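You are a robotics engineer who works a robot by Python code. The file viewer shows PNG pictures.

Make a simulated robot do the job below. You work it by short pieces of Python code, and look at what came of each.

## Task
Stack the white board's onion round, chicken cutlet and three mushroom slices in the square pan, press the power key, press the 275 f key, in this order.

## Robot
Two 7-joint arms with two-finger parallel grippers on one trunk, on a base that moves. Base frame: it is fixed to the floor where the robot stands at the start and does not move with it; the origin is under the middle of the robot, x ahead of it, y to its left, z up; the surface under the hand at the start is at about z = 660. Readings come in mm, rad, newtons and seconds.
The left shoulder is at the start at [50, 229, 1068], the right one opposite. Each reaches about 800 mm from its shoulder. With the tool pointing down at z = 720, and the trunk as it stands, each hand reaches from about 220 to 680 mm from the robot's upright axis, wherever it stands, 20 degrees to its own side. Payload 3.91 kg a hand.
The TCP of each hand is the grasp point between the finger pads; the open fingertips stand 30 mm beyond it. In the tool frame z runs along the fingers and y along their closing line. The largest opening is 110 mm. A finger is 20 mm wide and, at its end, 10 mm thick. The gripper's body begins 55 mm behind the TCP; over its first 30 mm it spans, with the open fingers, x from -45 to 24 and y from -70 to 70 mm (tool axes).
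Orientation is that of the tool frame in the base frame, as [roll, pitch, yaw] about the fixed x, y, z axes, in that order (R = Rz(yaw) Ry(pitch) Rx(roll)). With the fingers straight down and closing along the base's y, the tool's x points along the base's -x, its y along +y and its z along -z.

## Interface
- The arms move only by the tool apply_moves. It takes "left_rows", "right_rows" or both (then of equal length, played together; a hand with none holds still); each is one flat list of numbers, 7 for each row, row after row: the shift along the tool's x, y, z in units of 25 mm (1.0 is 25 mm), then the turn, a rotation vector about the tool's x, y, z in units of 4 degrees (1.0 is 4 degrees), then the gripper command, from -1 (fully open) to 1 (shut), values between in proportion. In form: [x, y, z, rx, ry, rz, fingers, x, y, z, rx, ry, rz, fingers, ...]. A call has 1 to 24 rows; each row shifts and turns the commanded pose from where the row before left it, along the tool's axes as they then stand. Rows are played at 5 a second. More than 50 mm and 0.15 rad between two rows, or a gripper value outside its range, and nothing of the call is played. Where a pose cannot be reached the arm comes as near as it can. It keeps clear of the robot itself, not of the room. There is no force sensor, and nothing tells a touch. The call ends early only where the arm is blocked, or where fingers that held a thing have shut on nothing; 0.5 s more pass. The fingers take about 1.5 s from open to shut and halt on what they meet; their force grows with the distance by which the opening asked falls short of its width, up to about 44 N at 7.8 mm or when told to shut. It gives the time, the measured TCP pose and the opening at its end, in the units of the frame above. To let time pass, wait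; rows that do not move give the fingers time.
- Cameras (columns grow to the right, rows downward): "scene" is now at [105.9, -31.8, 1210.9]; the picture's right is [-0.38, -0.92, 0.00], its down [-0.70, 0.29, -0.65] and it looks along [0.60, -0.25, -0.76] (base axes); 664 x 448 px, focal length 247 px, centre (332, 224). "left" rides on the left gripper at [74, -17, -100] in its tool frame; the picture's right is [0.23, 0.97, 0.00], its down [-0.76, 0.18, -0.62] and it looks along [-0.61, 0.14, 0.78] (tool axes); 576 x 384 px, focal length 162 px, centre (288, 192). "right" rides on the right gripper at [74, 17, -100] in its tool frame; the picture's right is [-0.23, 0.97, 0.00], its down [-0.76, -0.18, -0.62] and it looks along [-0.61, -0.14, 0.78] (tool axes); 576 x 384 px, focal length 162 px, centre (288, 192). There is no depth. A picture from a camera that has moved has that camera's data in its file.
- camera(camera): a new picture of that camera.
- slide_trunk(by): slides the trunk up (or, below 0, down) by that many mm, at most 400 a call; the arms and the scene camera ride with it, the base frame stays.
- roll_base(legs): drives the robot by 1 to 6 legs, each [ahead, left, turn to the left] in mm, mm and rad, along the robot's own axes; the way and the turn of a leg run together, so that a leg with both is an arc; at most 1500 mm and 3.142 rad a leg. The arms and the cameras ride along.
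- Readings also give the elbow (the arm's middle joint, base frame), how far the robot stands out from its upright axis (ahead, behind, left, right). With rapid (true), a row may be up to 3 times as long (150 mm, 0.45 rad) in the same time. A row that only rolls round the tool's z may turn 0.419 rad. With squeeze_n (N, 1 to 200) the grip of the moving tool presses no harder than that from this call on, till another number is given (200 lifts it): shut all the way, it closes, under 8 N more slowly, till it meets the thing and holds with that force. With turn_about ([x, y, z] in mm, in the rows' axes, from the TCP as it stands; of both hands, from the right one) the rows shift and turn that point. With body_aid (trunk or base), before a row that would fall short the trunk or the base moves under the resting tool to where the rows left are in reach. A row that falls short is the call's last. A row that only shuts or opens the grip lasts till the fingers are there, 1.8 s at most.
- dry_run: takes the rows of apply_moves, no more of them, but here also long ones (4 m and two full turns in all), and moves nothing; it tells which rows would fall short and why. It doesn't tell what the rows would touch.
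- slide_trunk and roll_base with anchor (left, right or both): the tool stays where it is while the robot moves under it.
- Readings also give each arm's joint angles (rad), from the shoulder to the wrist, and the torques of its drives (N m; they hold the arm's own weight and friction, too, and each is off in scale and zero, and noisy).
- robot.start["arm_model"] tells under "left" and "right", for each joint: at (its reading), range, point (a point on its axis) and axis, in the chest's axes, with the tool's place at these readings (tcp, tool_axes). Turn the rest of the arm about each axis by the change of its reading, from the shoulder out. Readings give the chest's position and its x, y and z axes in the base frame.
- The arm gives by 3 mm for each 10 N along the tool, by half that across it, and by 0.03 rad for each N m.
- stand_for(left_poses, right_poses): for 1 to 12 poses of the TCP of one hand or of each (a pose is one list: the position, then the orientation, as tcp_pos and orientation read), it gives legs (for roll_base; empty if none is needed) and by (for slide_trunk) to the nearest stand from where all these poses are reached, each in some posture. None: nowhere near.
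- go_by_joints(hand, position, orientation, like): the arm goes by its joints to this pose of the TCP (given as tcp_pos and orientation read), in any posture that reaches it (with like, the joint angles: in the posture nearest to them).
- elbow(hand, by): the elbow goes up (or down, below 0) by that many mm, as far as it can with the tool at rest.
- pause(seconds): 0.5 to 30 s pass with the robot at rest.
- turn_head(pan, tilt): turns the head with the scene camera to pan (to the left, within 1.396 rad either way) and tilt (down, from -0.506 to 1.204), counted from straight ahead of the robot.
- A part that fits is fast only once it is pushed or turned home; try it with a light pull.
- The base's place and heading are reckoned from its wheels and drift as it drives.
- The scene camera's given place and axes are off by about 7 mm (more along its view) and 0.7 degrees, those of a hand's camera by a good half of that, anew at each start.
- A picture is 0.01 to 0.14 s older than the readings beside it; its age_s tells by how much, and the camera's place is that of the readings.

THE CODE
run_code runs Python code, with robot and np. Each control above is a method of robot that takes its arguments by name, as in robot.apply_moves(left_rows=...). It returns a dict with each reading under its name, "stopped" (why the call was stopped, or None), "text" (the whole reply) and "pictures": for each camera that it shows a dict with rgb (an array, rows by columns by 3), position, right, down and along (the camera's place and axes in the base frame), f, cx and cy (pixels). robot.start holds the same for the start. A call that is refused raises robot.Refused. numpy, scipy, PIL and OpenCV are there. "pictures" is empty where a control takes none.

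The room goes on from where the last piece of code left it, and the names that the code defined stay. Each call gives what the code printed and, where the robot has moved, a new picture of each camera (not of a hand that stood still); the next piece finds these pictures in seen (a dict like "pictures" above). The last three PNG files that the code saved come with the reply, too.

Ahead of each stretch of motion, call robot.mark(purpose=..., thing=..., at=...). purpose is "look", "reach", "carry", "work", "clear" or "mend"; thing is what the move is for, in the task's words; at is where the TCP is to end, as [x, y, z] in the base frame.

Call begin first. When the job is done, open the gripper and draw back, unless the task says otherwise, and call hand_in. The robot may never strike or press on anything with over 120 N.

Request:
begin()

```text
The code runs in /workdir/runs/start0.
time: 0.0
left_tcp_pos: [351.8, -6.1, 1054.8]
left_orientation: [-3.141, 0.002, -3.141]
left_opening: 109.9
left_joint angles: [1.778, 0.211, -1.215, 1.751, -1.285, 1.918, -1.515]
left_joint torques: [11.96, 1.09, 6.12, -1.36, 0.07, -0.06, -0.12]
left_elbow: [348.7, 277.5, 1138.9]
right_tcp_pos: [350.6, -328.3, 1042.0]
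right_orientation: [3.14, -0.002, 3.141]
right_opening: 109.9
right_joint angles: [-0.194, 2.093, 0.49, 2.026, -1.0, 1.562, -2.506]
right_joint torques: [6.79, 7.19, 4.78, -3.39, -0.01, -0.02, 0.0]
right_elbow: [99.7, -494.2, 1222.1]
trunk travel left (down, up): [-288.0, 215.0]
robot x, y, heading: [-0.9, -1.6, 0.001]
stands out: [413.0, 295.0, 333.0, 567.0]
chest position: [-0.3, 0.2, 1067.9]
chest axes: [[1.0, 0.0, 0.0], [0.0, 1.0, 0.0], [0.0, 0.0, 1.0]]
head pan, tilt: [-0.394, 0.86]
at 0 s; pictures: scene, right, left
```

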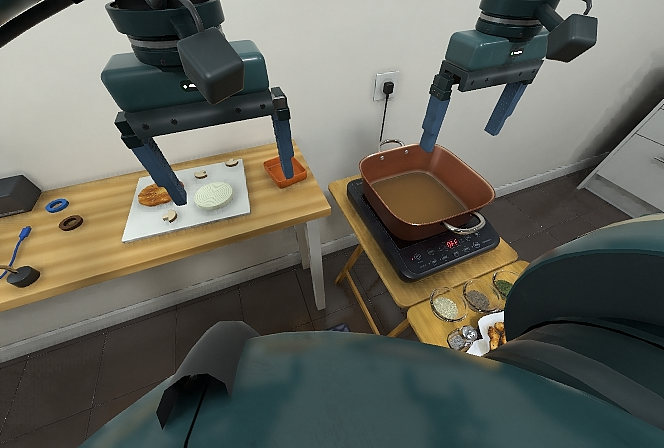

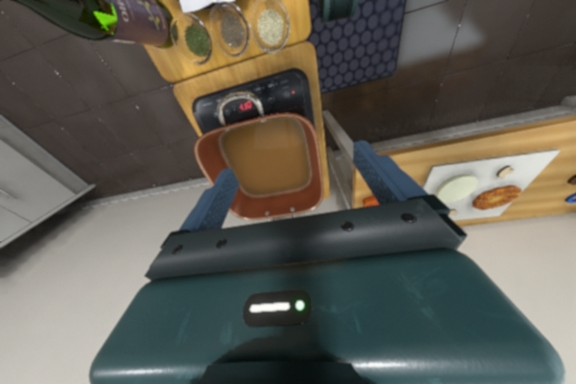

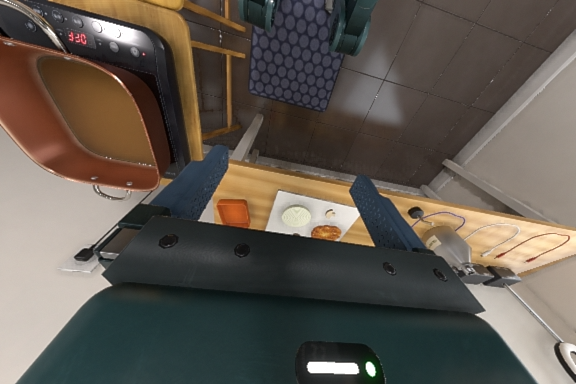

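```python
from PIL import Image
import cv2, json
S=robot.start
print(S.keys())
for k,p in S['pictures'].items():
    print(k,{a:(np.round(b,3) if a!='rgb' else b.shape) for a,b in p.items()})
print(S['arm_model'])
def zoom(p,box,s,name,grid=True,rot=False):
    x0,y0,x1,y1=box
    im=p['rgb'][y0:y1,x0:x1]
    im=cv2.resize(im,None,fx=s,fy=s,interpolation=cv2.INTER_CUBIC).copy()
    if grid:
        st=10 if s>=5 else 20
        for x in range((x0//st+1)*st,x1,st):
            X=int((x-x0+0.5)*s); cv2.line(im,(X,0),(X,8),(255,0,255),1); cv2.putText(im,str(x),(X-10,20),0,0.35,(255,0,255),1)
        for y in range((y0//st+1)*st,y1,st):
            Y=int((y-y0+0.5)*s); cv2.line(im,(0,Y),(8,Y),(255,0,255),1); cv2.putText(im,str(y),(10,Y+4),0,0.35,(255,0,255),1)
    Image.fromarray(im).save(name)
P0=S['pictures']
zoom(P0['scene'],(110,140,270,250),7,'a.png')
zoom(P0['scene'],(340,130,520,290),6,'b.png')
zoom(P0['left'],(255,175,375,255),9,'c.png')
```

```text
dict_keys(['stopped', 'text', 'time', 'left_tcp_pos', 'left_orientation', 'left_opening', 'left_joint angles', 'left_joint torques', 'left_elbow', 'right_tcp_pos', 'right_orientation', 'right_opening', 'right_joint angles', 'right_joint torques', 'right_elbow', 'trunk travel left (down, up)', 'robot x, y, heading', 'stands out', 'chest position', 'chest axes', 'head pan, tilt', 'pictures', 'arm_model'])
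scene {'position': array([ 105.9,  -31.8, 1210.9]), 'right': array([-0.384, -0.923,  0.   ]), 'down': array([-0.7  ,  0.291, -0.652]), 'along': array([ 0.602, -0.25 , -0.758]), 'f': np.float64(246.7), 'cx': np.float64(332.0), 'cy': np.float64(224.0), 'age_s': np.float64(0.066), 'rgb': (448, 664, 3)}
right {'position': array([ 277.1, -309.8, 1142.7]), 'right': array([0.227, 0.974, 0.   ]), 'down': array([ 0.762, -0.178,  0.623]), 'along': array([ 0.607, -0.141, -0.782]), 'f': np.float64(161.9), 'cx': np.float64(288.0), 'cy': np.float64(192.0), 'age_s': np.float64(0.087), 'rgb': (384, 576, 3)}
left {'position': array([ 278.3,  -21.1, 1155.5]), 'right': array([-0.226,  0.974,  0.001]), 'down': array([0.76 , 0.176, 0.625]), 'along': array([ 0.609,  0.142, -0.78 ]), 'f': np.float64(161.9), 'cx': np.float64(288.0), 'cy': np.float64(192.0), 'age_s': np.float64(0.094), 'rgb': (384, 576, 3)}
{'left': {'at': [1.77919, 0.21101, -1.21388, 1.75126, -1.28439, 1.91812, -1.51442], 'range': [[-1.15192, 2.96706], [-0.40143, 2.56563], [-2.56563, 2.56563], [0.03491, 2.51327], [-2.86234, 2.86234], [-2.00713, 2.00713], [-3.00197, 3.00197]], 'point': [[50.0, 164.6, 0.0], [50.0, 229.0, 0.0], [139.0, 248.5, 18.8], [349.0, 275.6, 70.3], [363.0, 186.3, 108.3], [352.1, -5.2, 177.7], [352.2, -5.2, 122.7]], 'axis': [[0.0, -1.0, 0.0], [-0.2068, 0.0, 0.9784], [-0.9567, -0.2095, -0.2023], [0.2654, -0.3416, -0.9016], [0.0539, 0.9389, -0.3399], [0.9984, -0.0566, 0.002], [-0.002, -0.0005, 1.0]], 'slides': [False, False, False, False, False, False, False], 'tcp': [352.4, -5.1, -12.3], 'tool_axes': [[-1.0, 0.0001, -0.002], [0.0001, 1.0, 0.0005], [0.002, 0.0005, -1.0]]}, 'right': {'at': [-0.19356, 2.09248, 0.49026, 2.02668, -0.99938, 1.56242, -2.50717], 'range': [[-1.15192, 2.96706], [-0.40143, 2.56563], [-2.56563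, 2.56563], [0.03491, 2.51327], [-2.86234, 2.86234], [-2.00713, 2.00713], [-3.00197, 3.00197]], 'point': [[50.0, -164.6, 0.0], [50.0, -229.0, 0.0], [58.9, -309.6, 45.5], [98.6, -493.1, 156.2], [186.0, -449.7, 166.3], [350.3, -328.8, 164.6], [350.3, -328.8, 109.6]], 'axis': [[0.0, -1.0, 0.0], [-0.9813, 0.0, 0.1924], [0.0959, -0.867, 0.4891], [-0.315, 0.4397, 0.8411], [0.8056, 0.5924, -0.008], [-0.5924, 0.8056, 0.0], [0.0002, 0.0002, -1.0]], 'slides': [False, False, False, False, False, False, False], 'tcp': [350.4, -328.8, -25.4], 'tool_axes': [[-1.0, 0.0004, -0.0002], [0.0004, 1.0, 0.0002], [0.0002, 0.0002, -1.0]]}}
at 0 s; pictures: a.png, b.png, c.png
```

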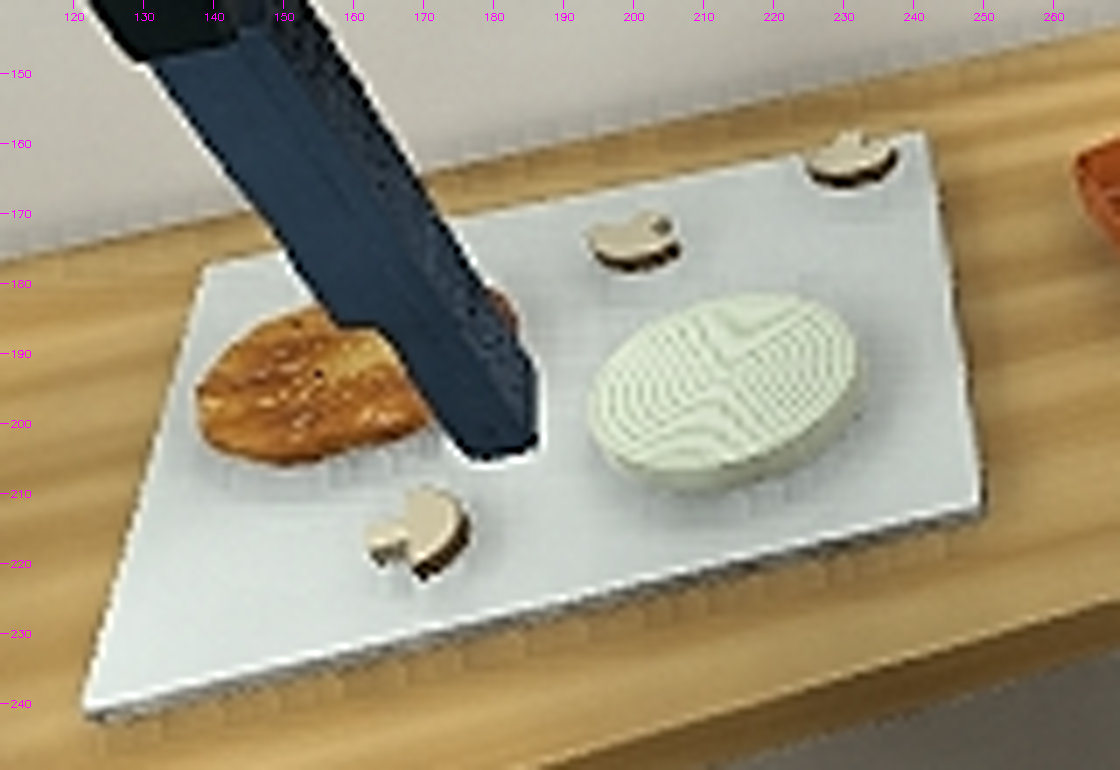

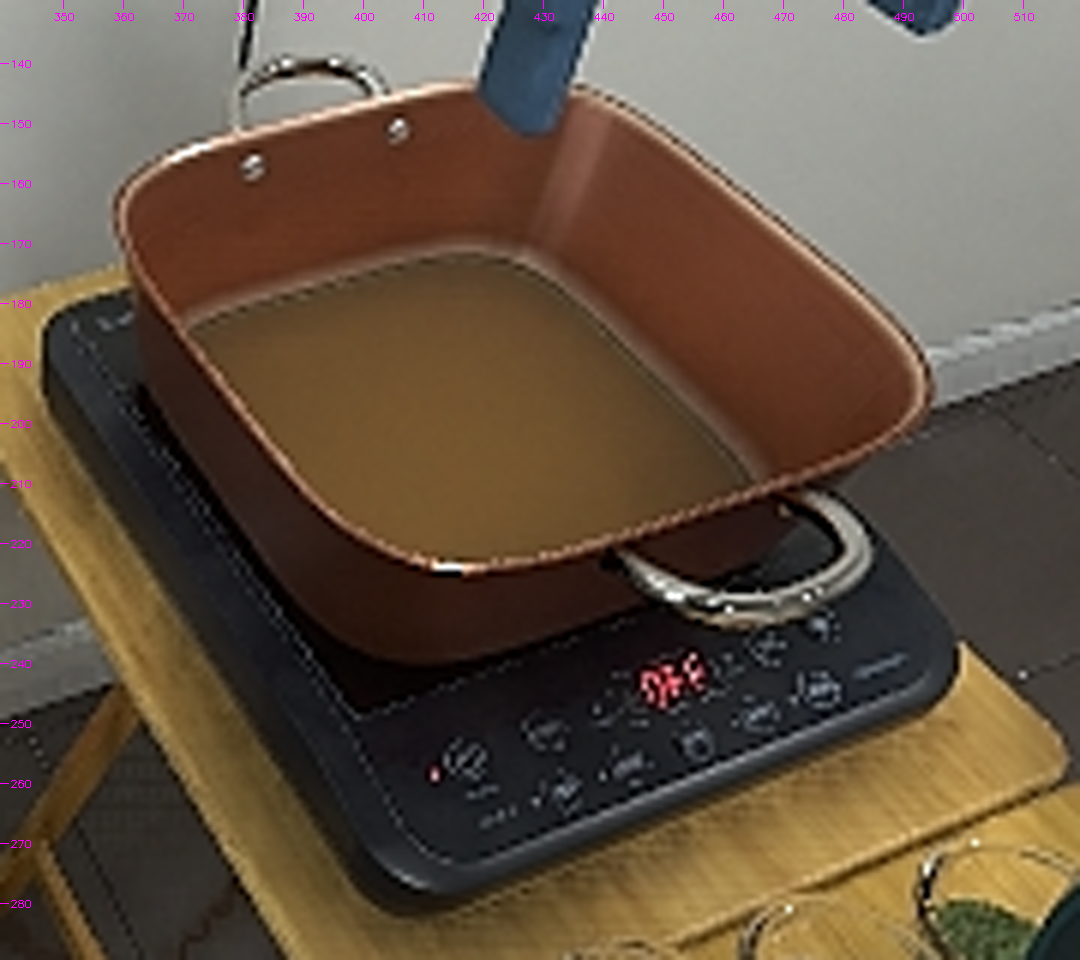

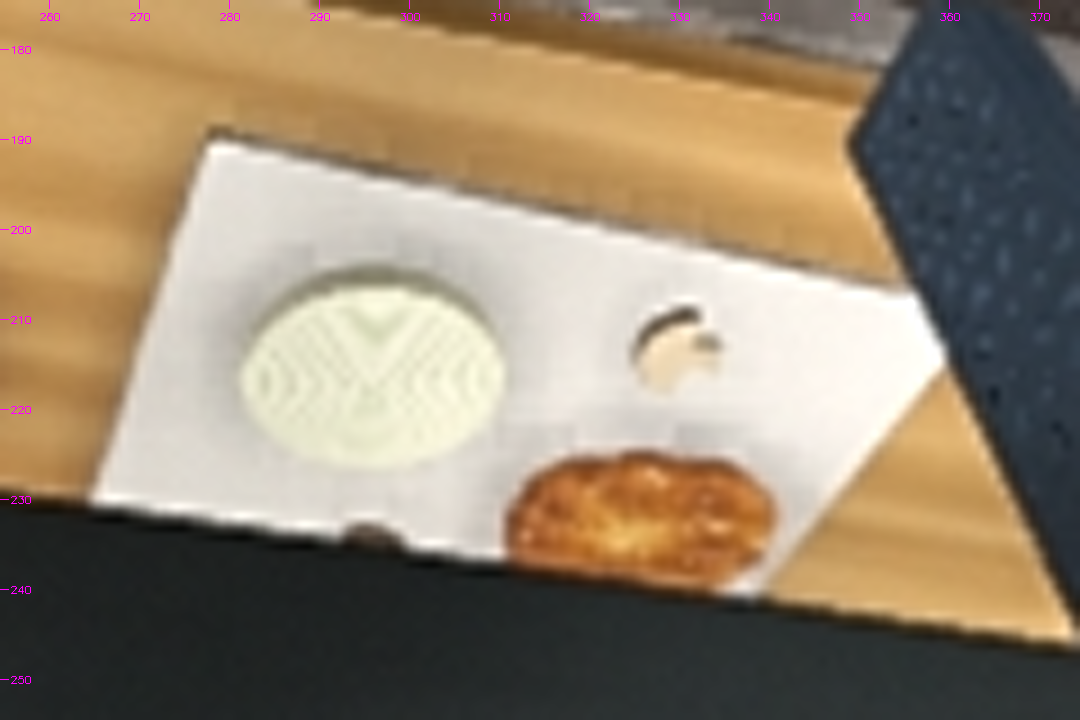

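```python
zoom(P0['right'],(410,135,570,235),7,'a.png')
zoom(P0['right'],(170,50,340,230),6,'b.png')
zoom(P0['left'],(0,0,200,210),5,'c.png')
```

```text
at 0 s; pictures: a.png, b.png, c.png
```

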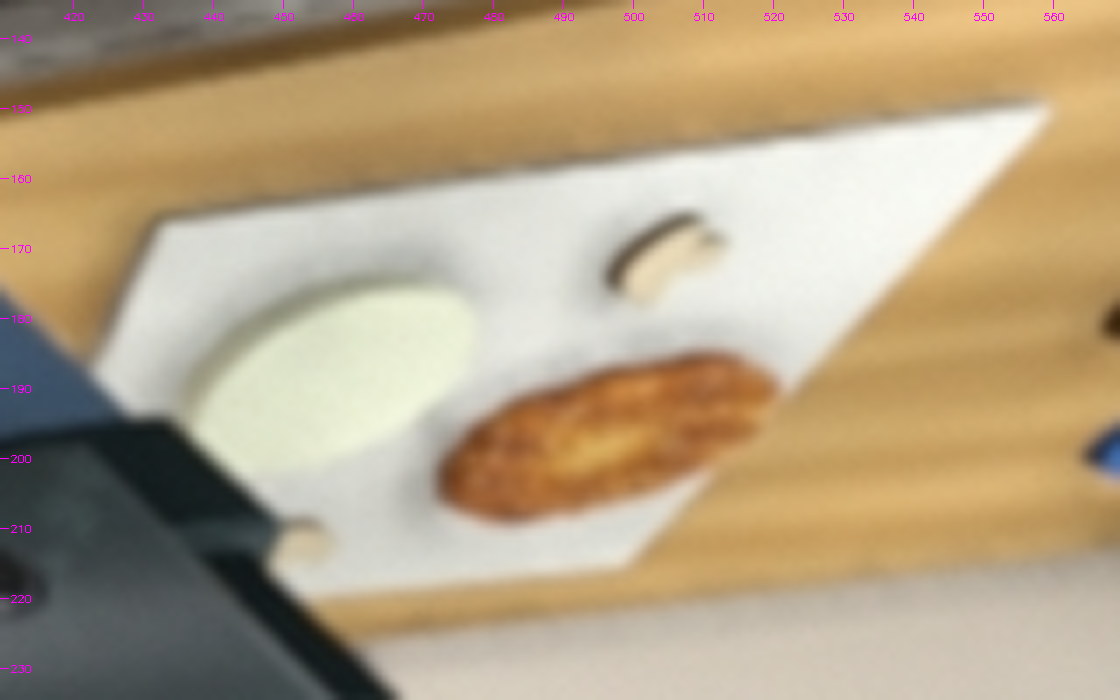

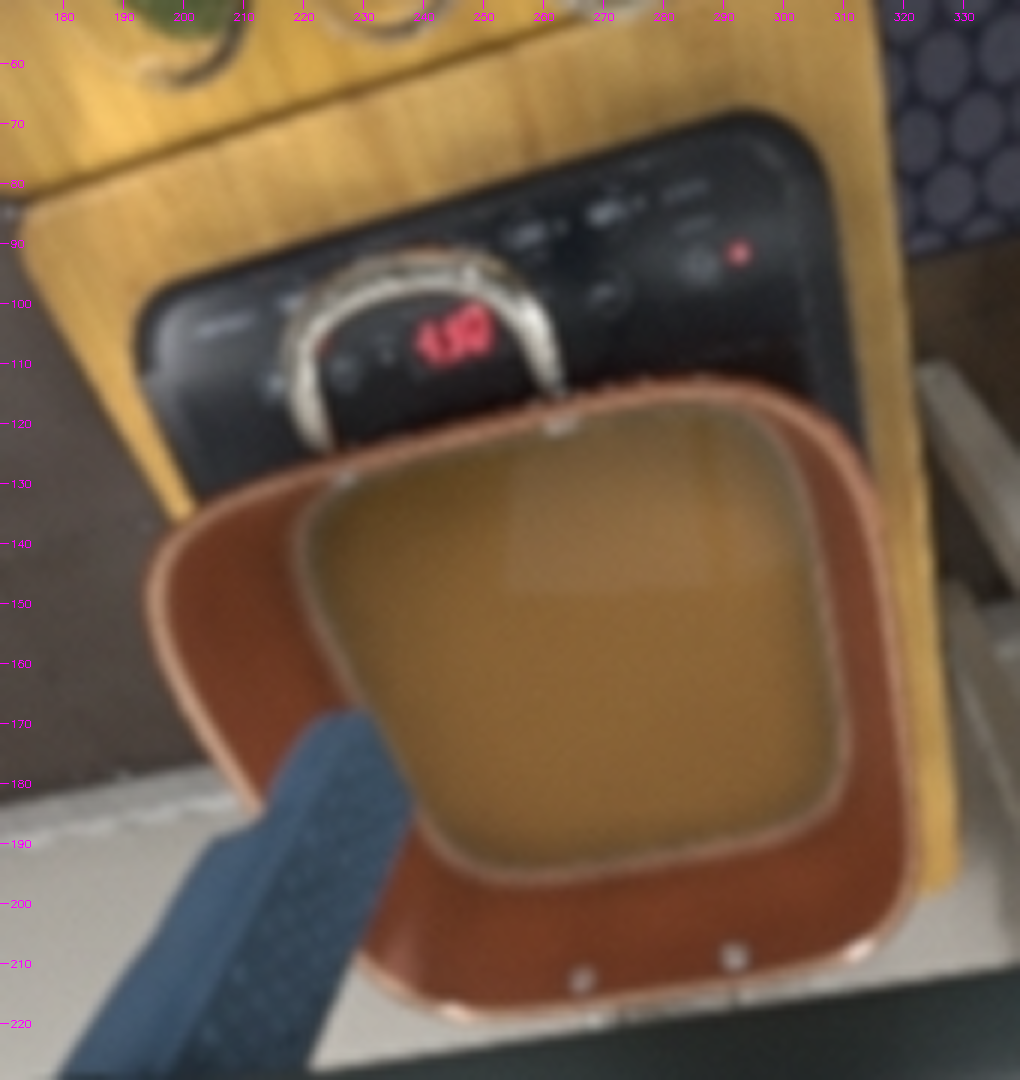

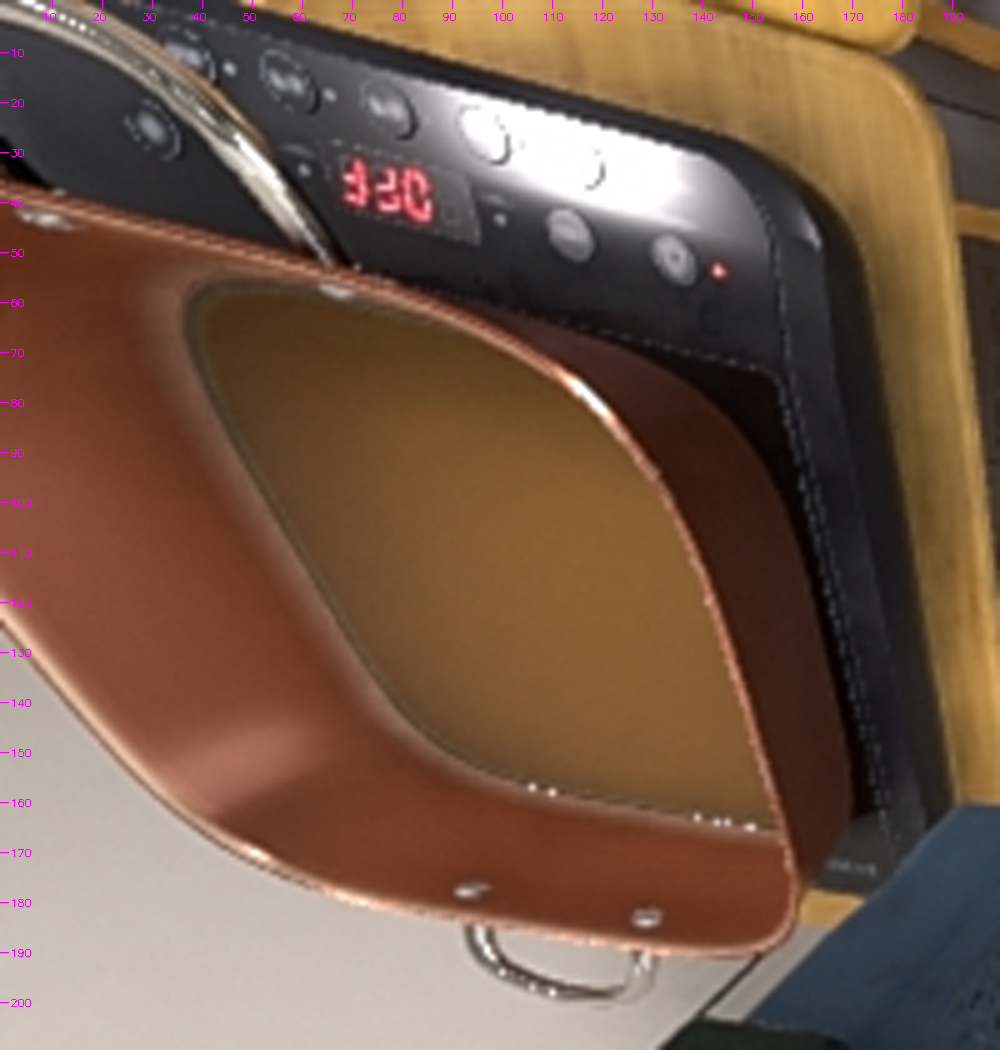

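```python
def ray(p,u,v):
    d=np.array(p['along'])+np.array(p['right'])*(u-p['cx'])/p['f']+np.array(p['down'])*(v-p['cy'])/p['f']
    return np.array(p['position'],float),d/np.linalg.norm(d)
def onz(p,u,v,z):
    o,d=ray(p,u,v); return o+d*(z-o[2])/d[2]
def proj(p,X):
    d=np.array(X,float)-p['position']
    return np.array([p['cx']+p['f']*(d@p['right'])/(d@p['along']),p['cy']+p['f']*(d@p['down'])/(d@p['along'])]).T
def tri(obs):
    A=np.zeros((3,3));b=np.zeros(3)
    for p,u,v in obs:
        o,d=ray(p,u,v);M=np.eye(3)-np.outer(d,d);A+=M;b+=M@o
    X=np.linalg.solve(A,b)
    return np.round(X,1),[np.round(proj(p,X)-[u,v],1) for p,u,v in obs]
sc,le,ri=P0['scene'],P0['left'],P0['right']
sa=lambda X,Y:(sc,110+X/7,140+Y/7)
sb=lambda X,Y:(sc,340+X/6,130+Y/6)
la=lambda X,Y:(le,255+X/9,175+Y/9)
lb=lambda X,Y:(le,X/5,Y/5)
ra=lambda X,Y:(ri,410+X/7,135+Y/7)
rb=lambda X,Y:(ri,170+X/6,50+Y/6)
pts={'bNR':[sa(982,505),la(210,140),ra(162,222)],
'bNL':[sa(84,710),ra(1054,102)],
'bFL':[sa(203,267),ra(630,566)],
'onion':[sa(724,384),la(373,377),ra(335,378)],
'm1':[sa(428,527),la(675,355),ra(662,262)],
'led':[sb(434,774),lb(719,271),rb(739,253)],
'pow':[sb(465,759),lb(674,258),rb(699,265)],
'k2':[sb(545,733),lb(570,235),rb(606,293)],
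'disp':[sb(673,681),lb(388,190),rb(456,333)],
'rivL':[sb(252,167),lb(647,916),rb(735,958)],
'rivR':[sb(398,130),lb(470,890),rb(582,980)],
'nrivL':[lb(337,291),rb(561,427)],
'nrivR':[lb(45,218),rb(346,478)],
}
for k,o in pts.items(): print(k,*tri(o))
```

```text
bNR [565.8   5.7 778.6] [array([-5.8, -0.3]), array([-3.8, -2.8]), array([0. , 0.7])]
bNL [566.6 259.2 792.7] [array([-0.7, -1. ]), array([-0.8, -0.9])]
bFL [781.8 241.6 797. ] [array([-0.6, -1. ]), array([-0.6, -0.8])]
onion [642.4  78.7 796.9] [array([-6.1, -0.6]), array([-3.9, -2.8]), array([0.8, 0.6])]
m1 [612.4 177.9 793.3] [array([-7.3, -0.6]), array([-4.9, -2.7]), array([2.1, 0.1])]
led [ 327.3 -313.8  724.6] [array([-4.8, -0.5]), array([-3.9, -3.7]), array([-1.9, -0.3])]
pow [ 327.4 -328.8  725.8] [array([-4.4, -0.5]), array([-3.6, -3.3]), array([-1.8, -0.4])]
k2 [ 328.  -366.1  724.6] [array([-4.8, -1.1]), array([-3.4, -4.1]), array([-2.2, -0.5])]
disp [ 327.9 -426.4  727.4] [array([-5.2, -1. ]), array([-4.2, -5.1]), array([-2.5, -0.2])]
rivL [ 605.  -376.6  808.2] [array([-4.8, -0.6]), array([-3.8, -3.3]), array([-1.3,  0.7])]
rivR [ 602.5 -453.8  810.4] [array([-5. , -0.6]), array([-3.9, -4.1]), array([-1.5,  1.2])]
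nrivL [ 354.3 -376.7  808.1] [array([-0.3, -0.9]), array([0.2, 0.7])]
nrivR [ 353.  -450.9  811.9] [array([-0.6, -1.4]), array([0.3, 0.9])]
at 0 s; pictures: none, as the robot has not moved
```

```python
zoom(P0['left'],(150,0,480,240),4,'a.png')
zoom(P0['right'],(0,0,450,200),3,'b.png')
zoom(P0['scene'],(250,130,560,380),4,'c.png')
```

```text
at 0 s; pictures: a.png, b.png, c.png
```

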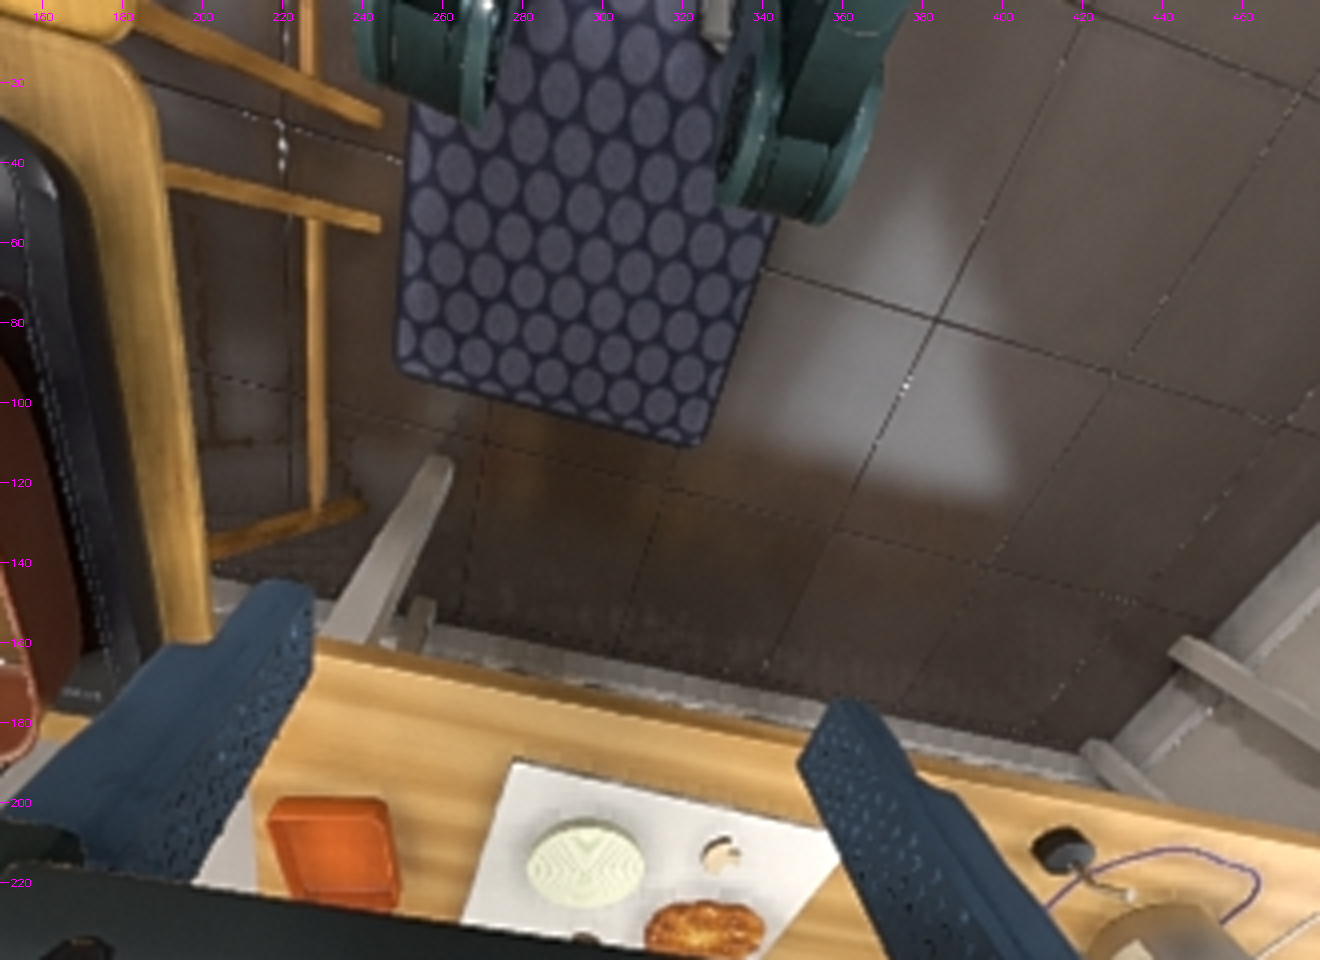

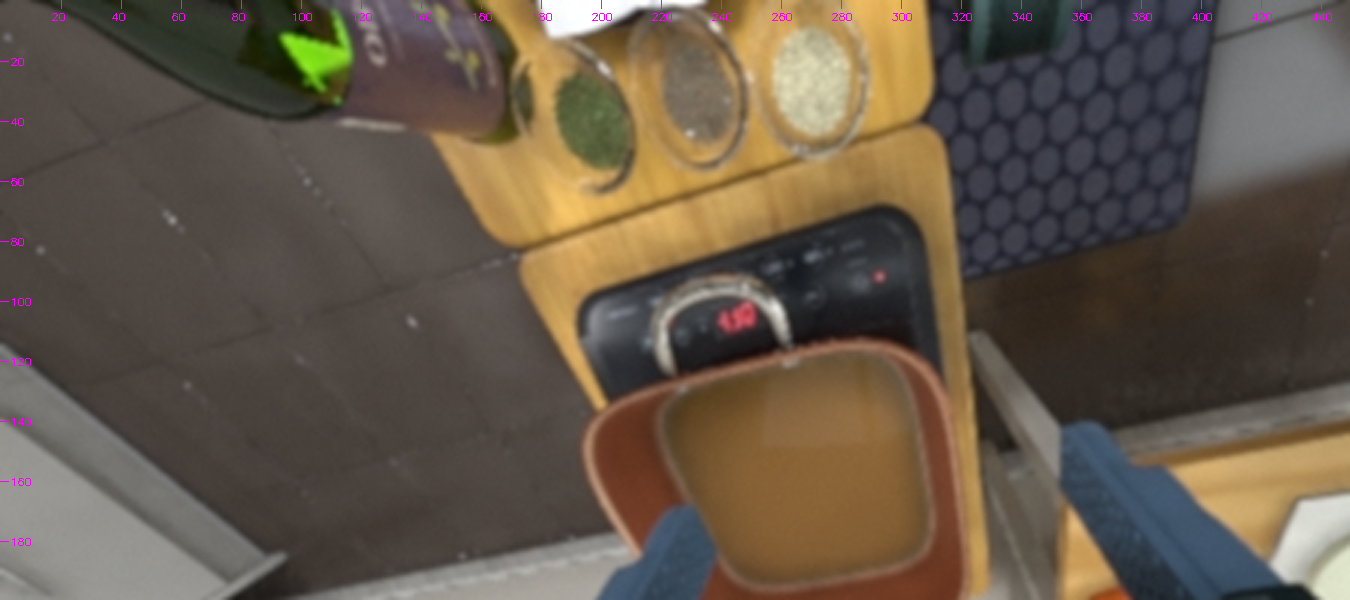

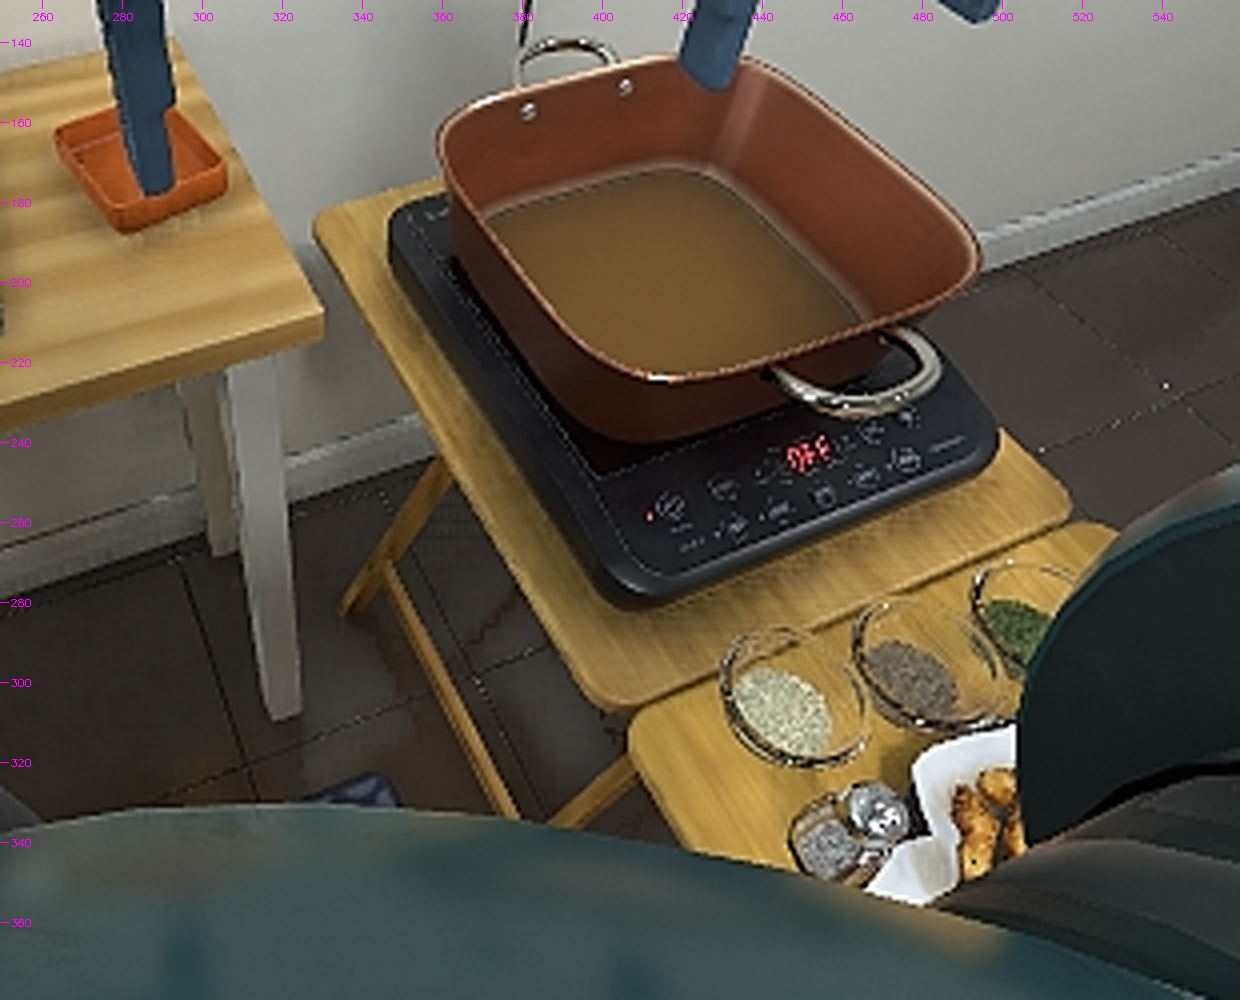

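```python
lc=lambda X,Y:(le,150+X/4,Y/4)
rc=lambda X,Y:(ri,X/3,Y/3)
sc_=lambda X,Y:(sc,250+X/4,130+Y/4)
for n,o in {'matFL':[lc(703,447),rc(1183,225)],'legfoot':[lc(452,460),rc(985,335),sc_(272,721)],'tabNR':[rc(1062,490),sc_(322,310)],
 'knee':[lc(375,85),rc(975,68)]}.items(): print(n,*tri(o))
for n,o in {'matFR':lc(396,368),'matFL':lc(703,447),'legfoot':lc(445,458),'tray leg1':lc(382,222),'trayleg2':lc(365,505),'trayleg3':lc(382,118),'leftleg':lc(1175,648),'wall':lc(700,675)}.items(): print(n,onz(*o,0).round())
for n,o in {'tab front':lc(560,700),'tf2':lc(1200,810),'tNR':sc_(322,310),'tFR':sc_(180,38)}.items(): print(n,onz(*o,775).round())
for n,o in {'tray NL':sc_(600,705),'tray FL':sc_(313,222),'trayNR':sc_(1075,510),'l':lc(165,170),'l2':lc(210,600),'bottle':rc(490,140)}.items(): print(n,onz(*o,660).round())
from scipy.spatial.transform import Rotation as Rot
def Rof(o): return Rot.from_euler('xyz',o).as_matrix()
def draw(p,box,s,name,pts3=(),lines=()):
    zoom(p,box,s,name); im=np.array(Image.open(name))
    f=lambda X:tuple(int(round(v)) for v in (proj(p,X)-box[:2])*s)
    for X in pts3: cv2.circle(im,f(X),3,(0,255,0),-1)
    for L in lines:
        for a,b in zip(L[:-1],L[1:]): cv2.line(im,f(a),f(b),(0,255,0),1,cv2.LINE_AA)
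    Image.fromarray(im).save(name)
def tips(r,h):
    R=Rof(r[h+'_orientation']);t=np.array(r[h+'_tcp_pos']);w=r[h+'_opening']/2
    return [[t+R@np.array([x,sg*y,30]) for x,y in [(-10,w),(10,w),(10,w+10),(-10,w+10),(-10,w)]] for sg in(1,-1)]
draw(sc,(130,130,320,220),7,'a.png',lines=tips(S,'left'))
draw(sc,(400,90,540,170),9,'b.png',lines=tips(S,'right'))
draw(le,(170,130,420,260),5,'c.png',lines=tips(S,'left'))
```

```text
matFL [472.2 284.7 -25.4] [array([-0., -0.]), array([-0.,  0.])]
legfoot [ 555.8 -126.7   67.2] [array([-1.9, -1.7]), array([-0.7, -0.3]), array([-4.1, -0.7])]
tabNR [ 506.8 -192.7  774.9] [array([-0.5, -0.9]), array([-0.6, -0.9])]
knee [ 210.4 -176.9  430.6] [array([-0. , -0.8]), array([0. , 0.8])]
matFR [ 470. -220.    0.]
matFL [468. 278.   0.]
legfoot [ 580. -131.    0.]
tray leg1 [ 302. -252.    0.]
trayleg2 [ 686. -256.    0.]
trayleg3 [ 200. -259.    0.]
leftleg [ 601. 1330.    0.]
wall [873. 430.   0.]
tab front [515.  40. 775.]
tf2 [501. 560. 775.]
tNR [ 503. -193.  775.]
tFR [ 839. -204.  775.]
tray NL [ 254. -262.  660.]
tray FL [ 708. -268.  660.]
trayNR [ 247. -624.  660.]
l [ 294. -241.  660.]
l2 [ 557. -240.  660.]
bottle [ 187. -573.  660.]
at 0 s; pictures: a.png, b.png, c.png
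```

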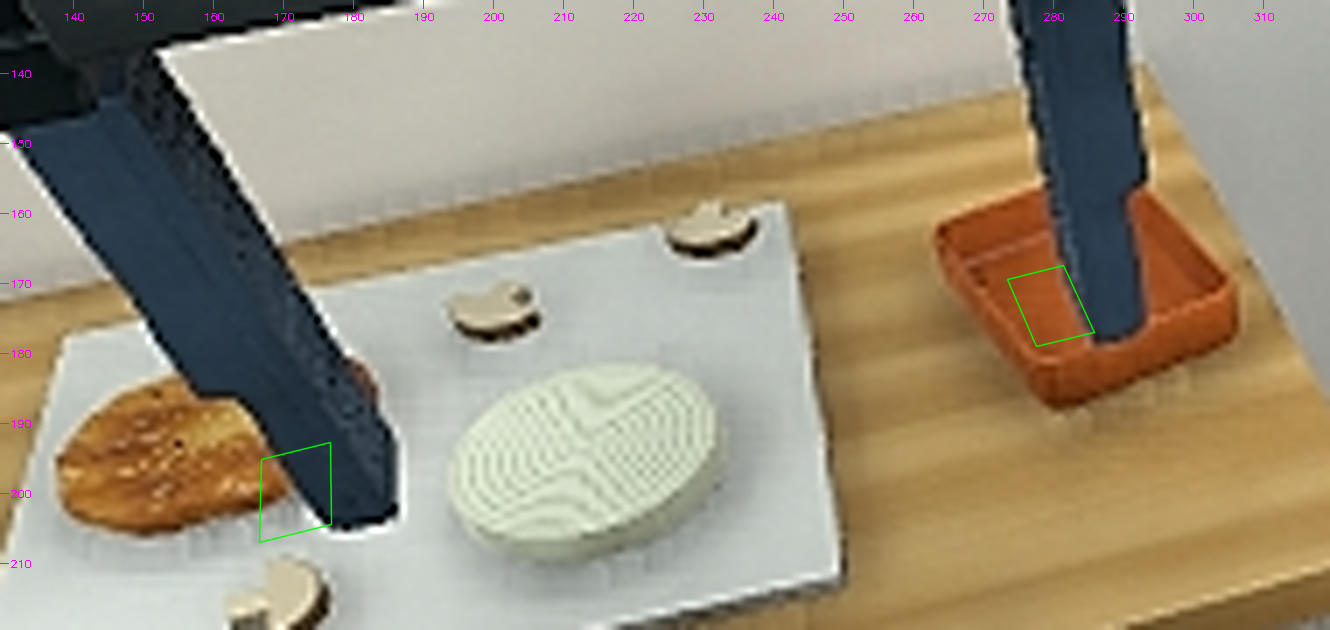

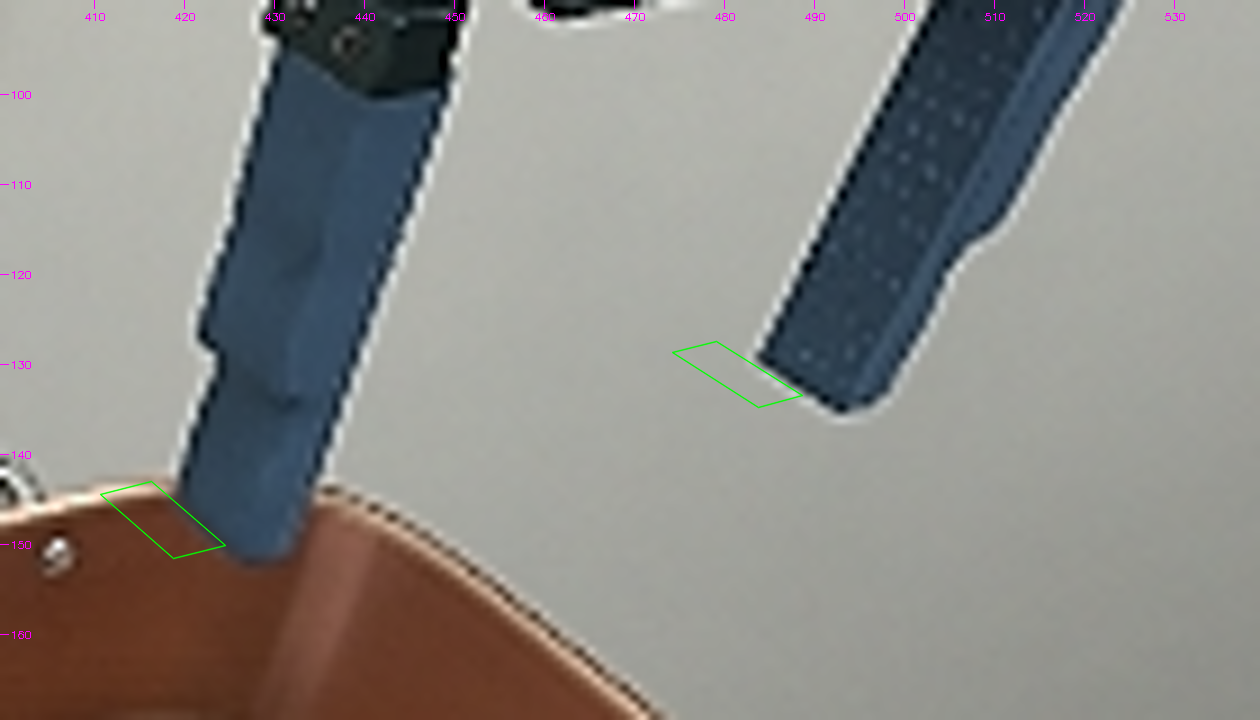

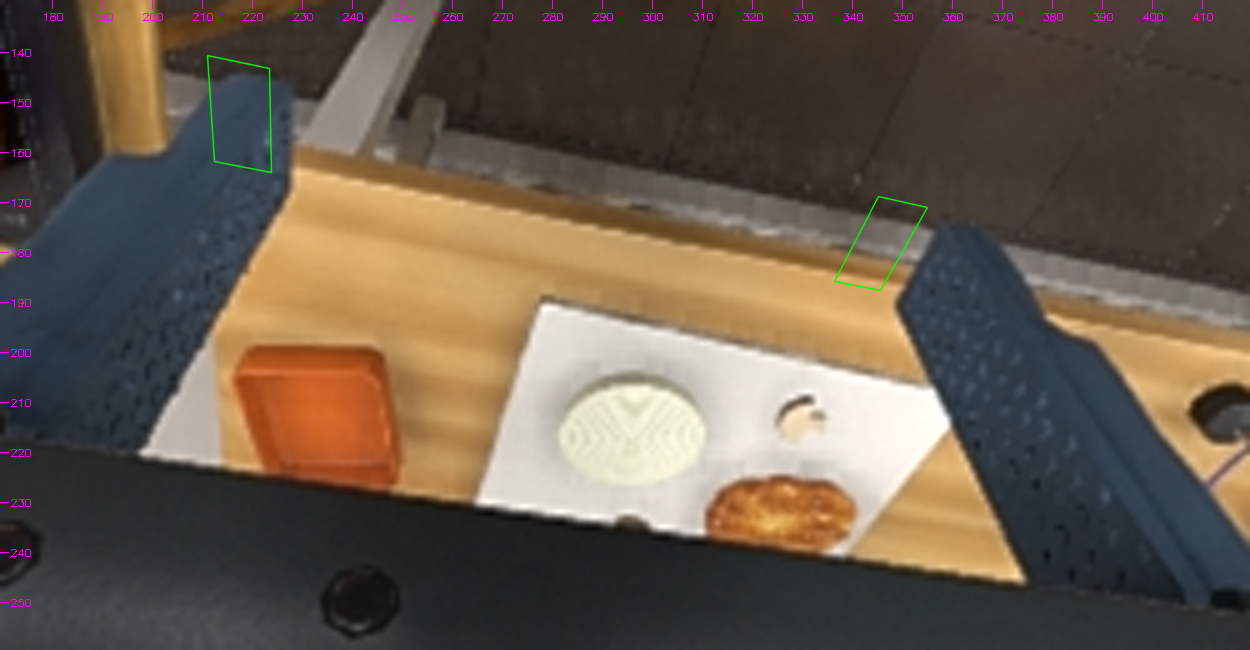

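```python
def avg(cam,n=6):
    ps=[robot.camera(camera=cam)['pictures'][cam] for i in range(n)]
    p=dict(ps[-1]); p['rgb']=np.clip(np.mean([q['rgb'].astype(float) for q in ps],0)+.5,0,255).astype(np.uint8); return p
draw(ri,(190,120,410,240),6,'a.png',lines=tips(S,'right'))
zoom(le,(180,130,250,230),10,'b.png')
zoom(le,(335,160,425,260),10,'c.png')
```

```text
at 0 s; pictures: a.png, b.png, c.png
```

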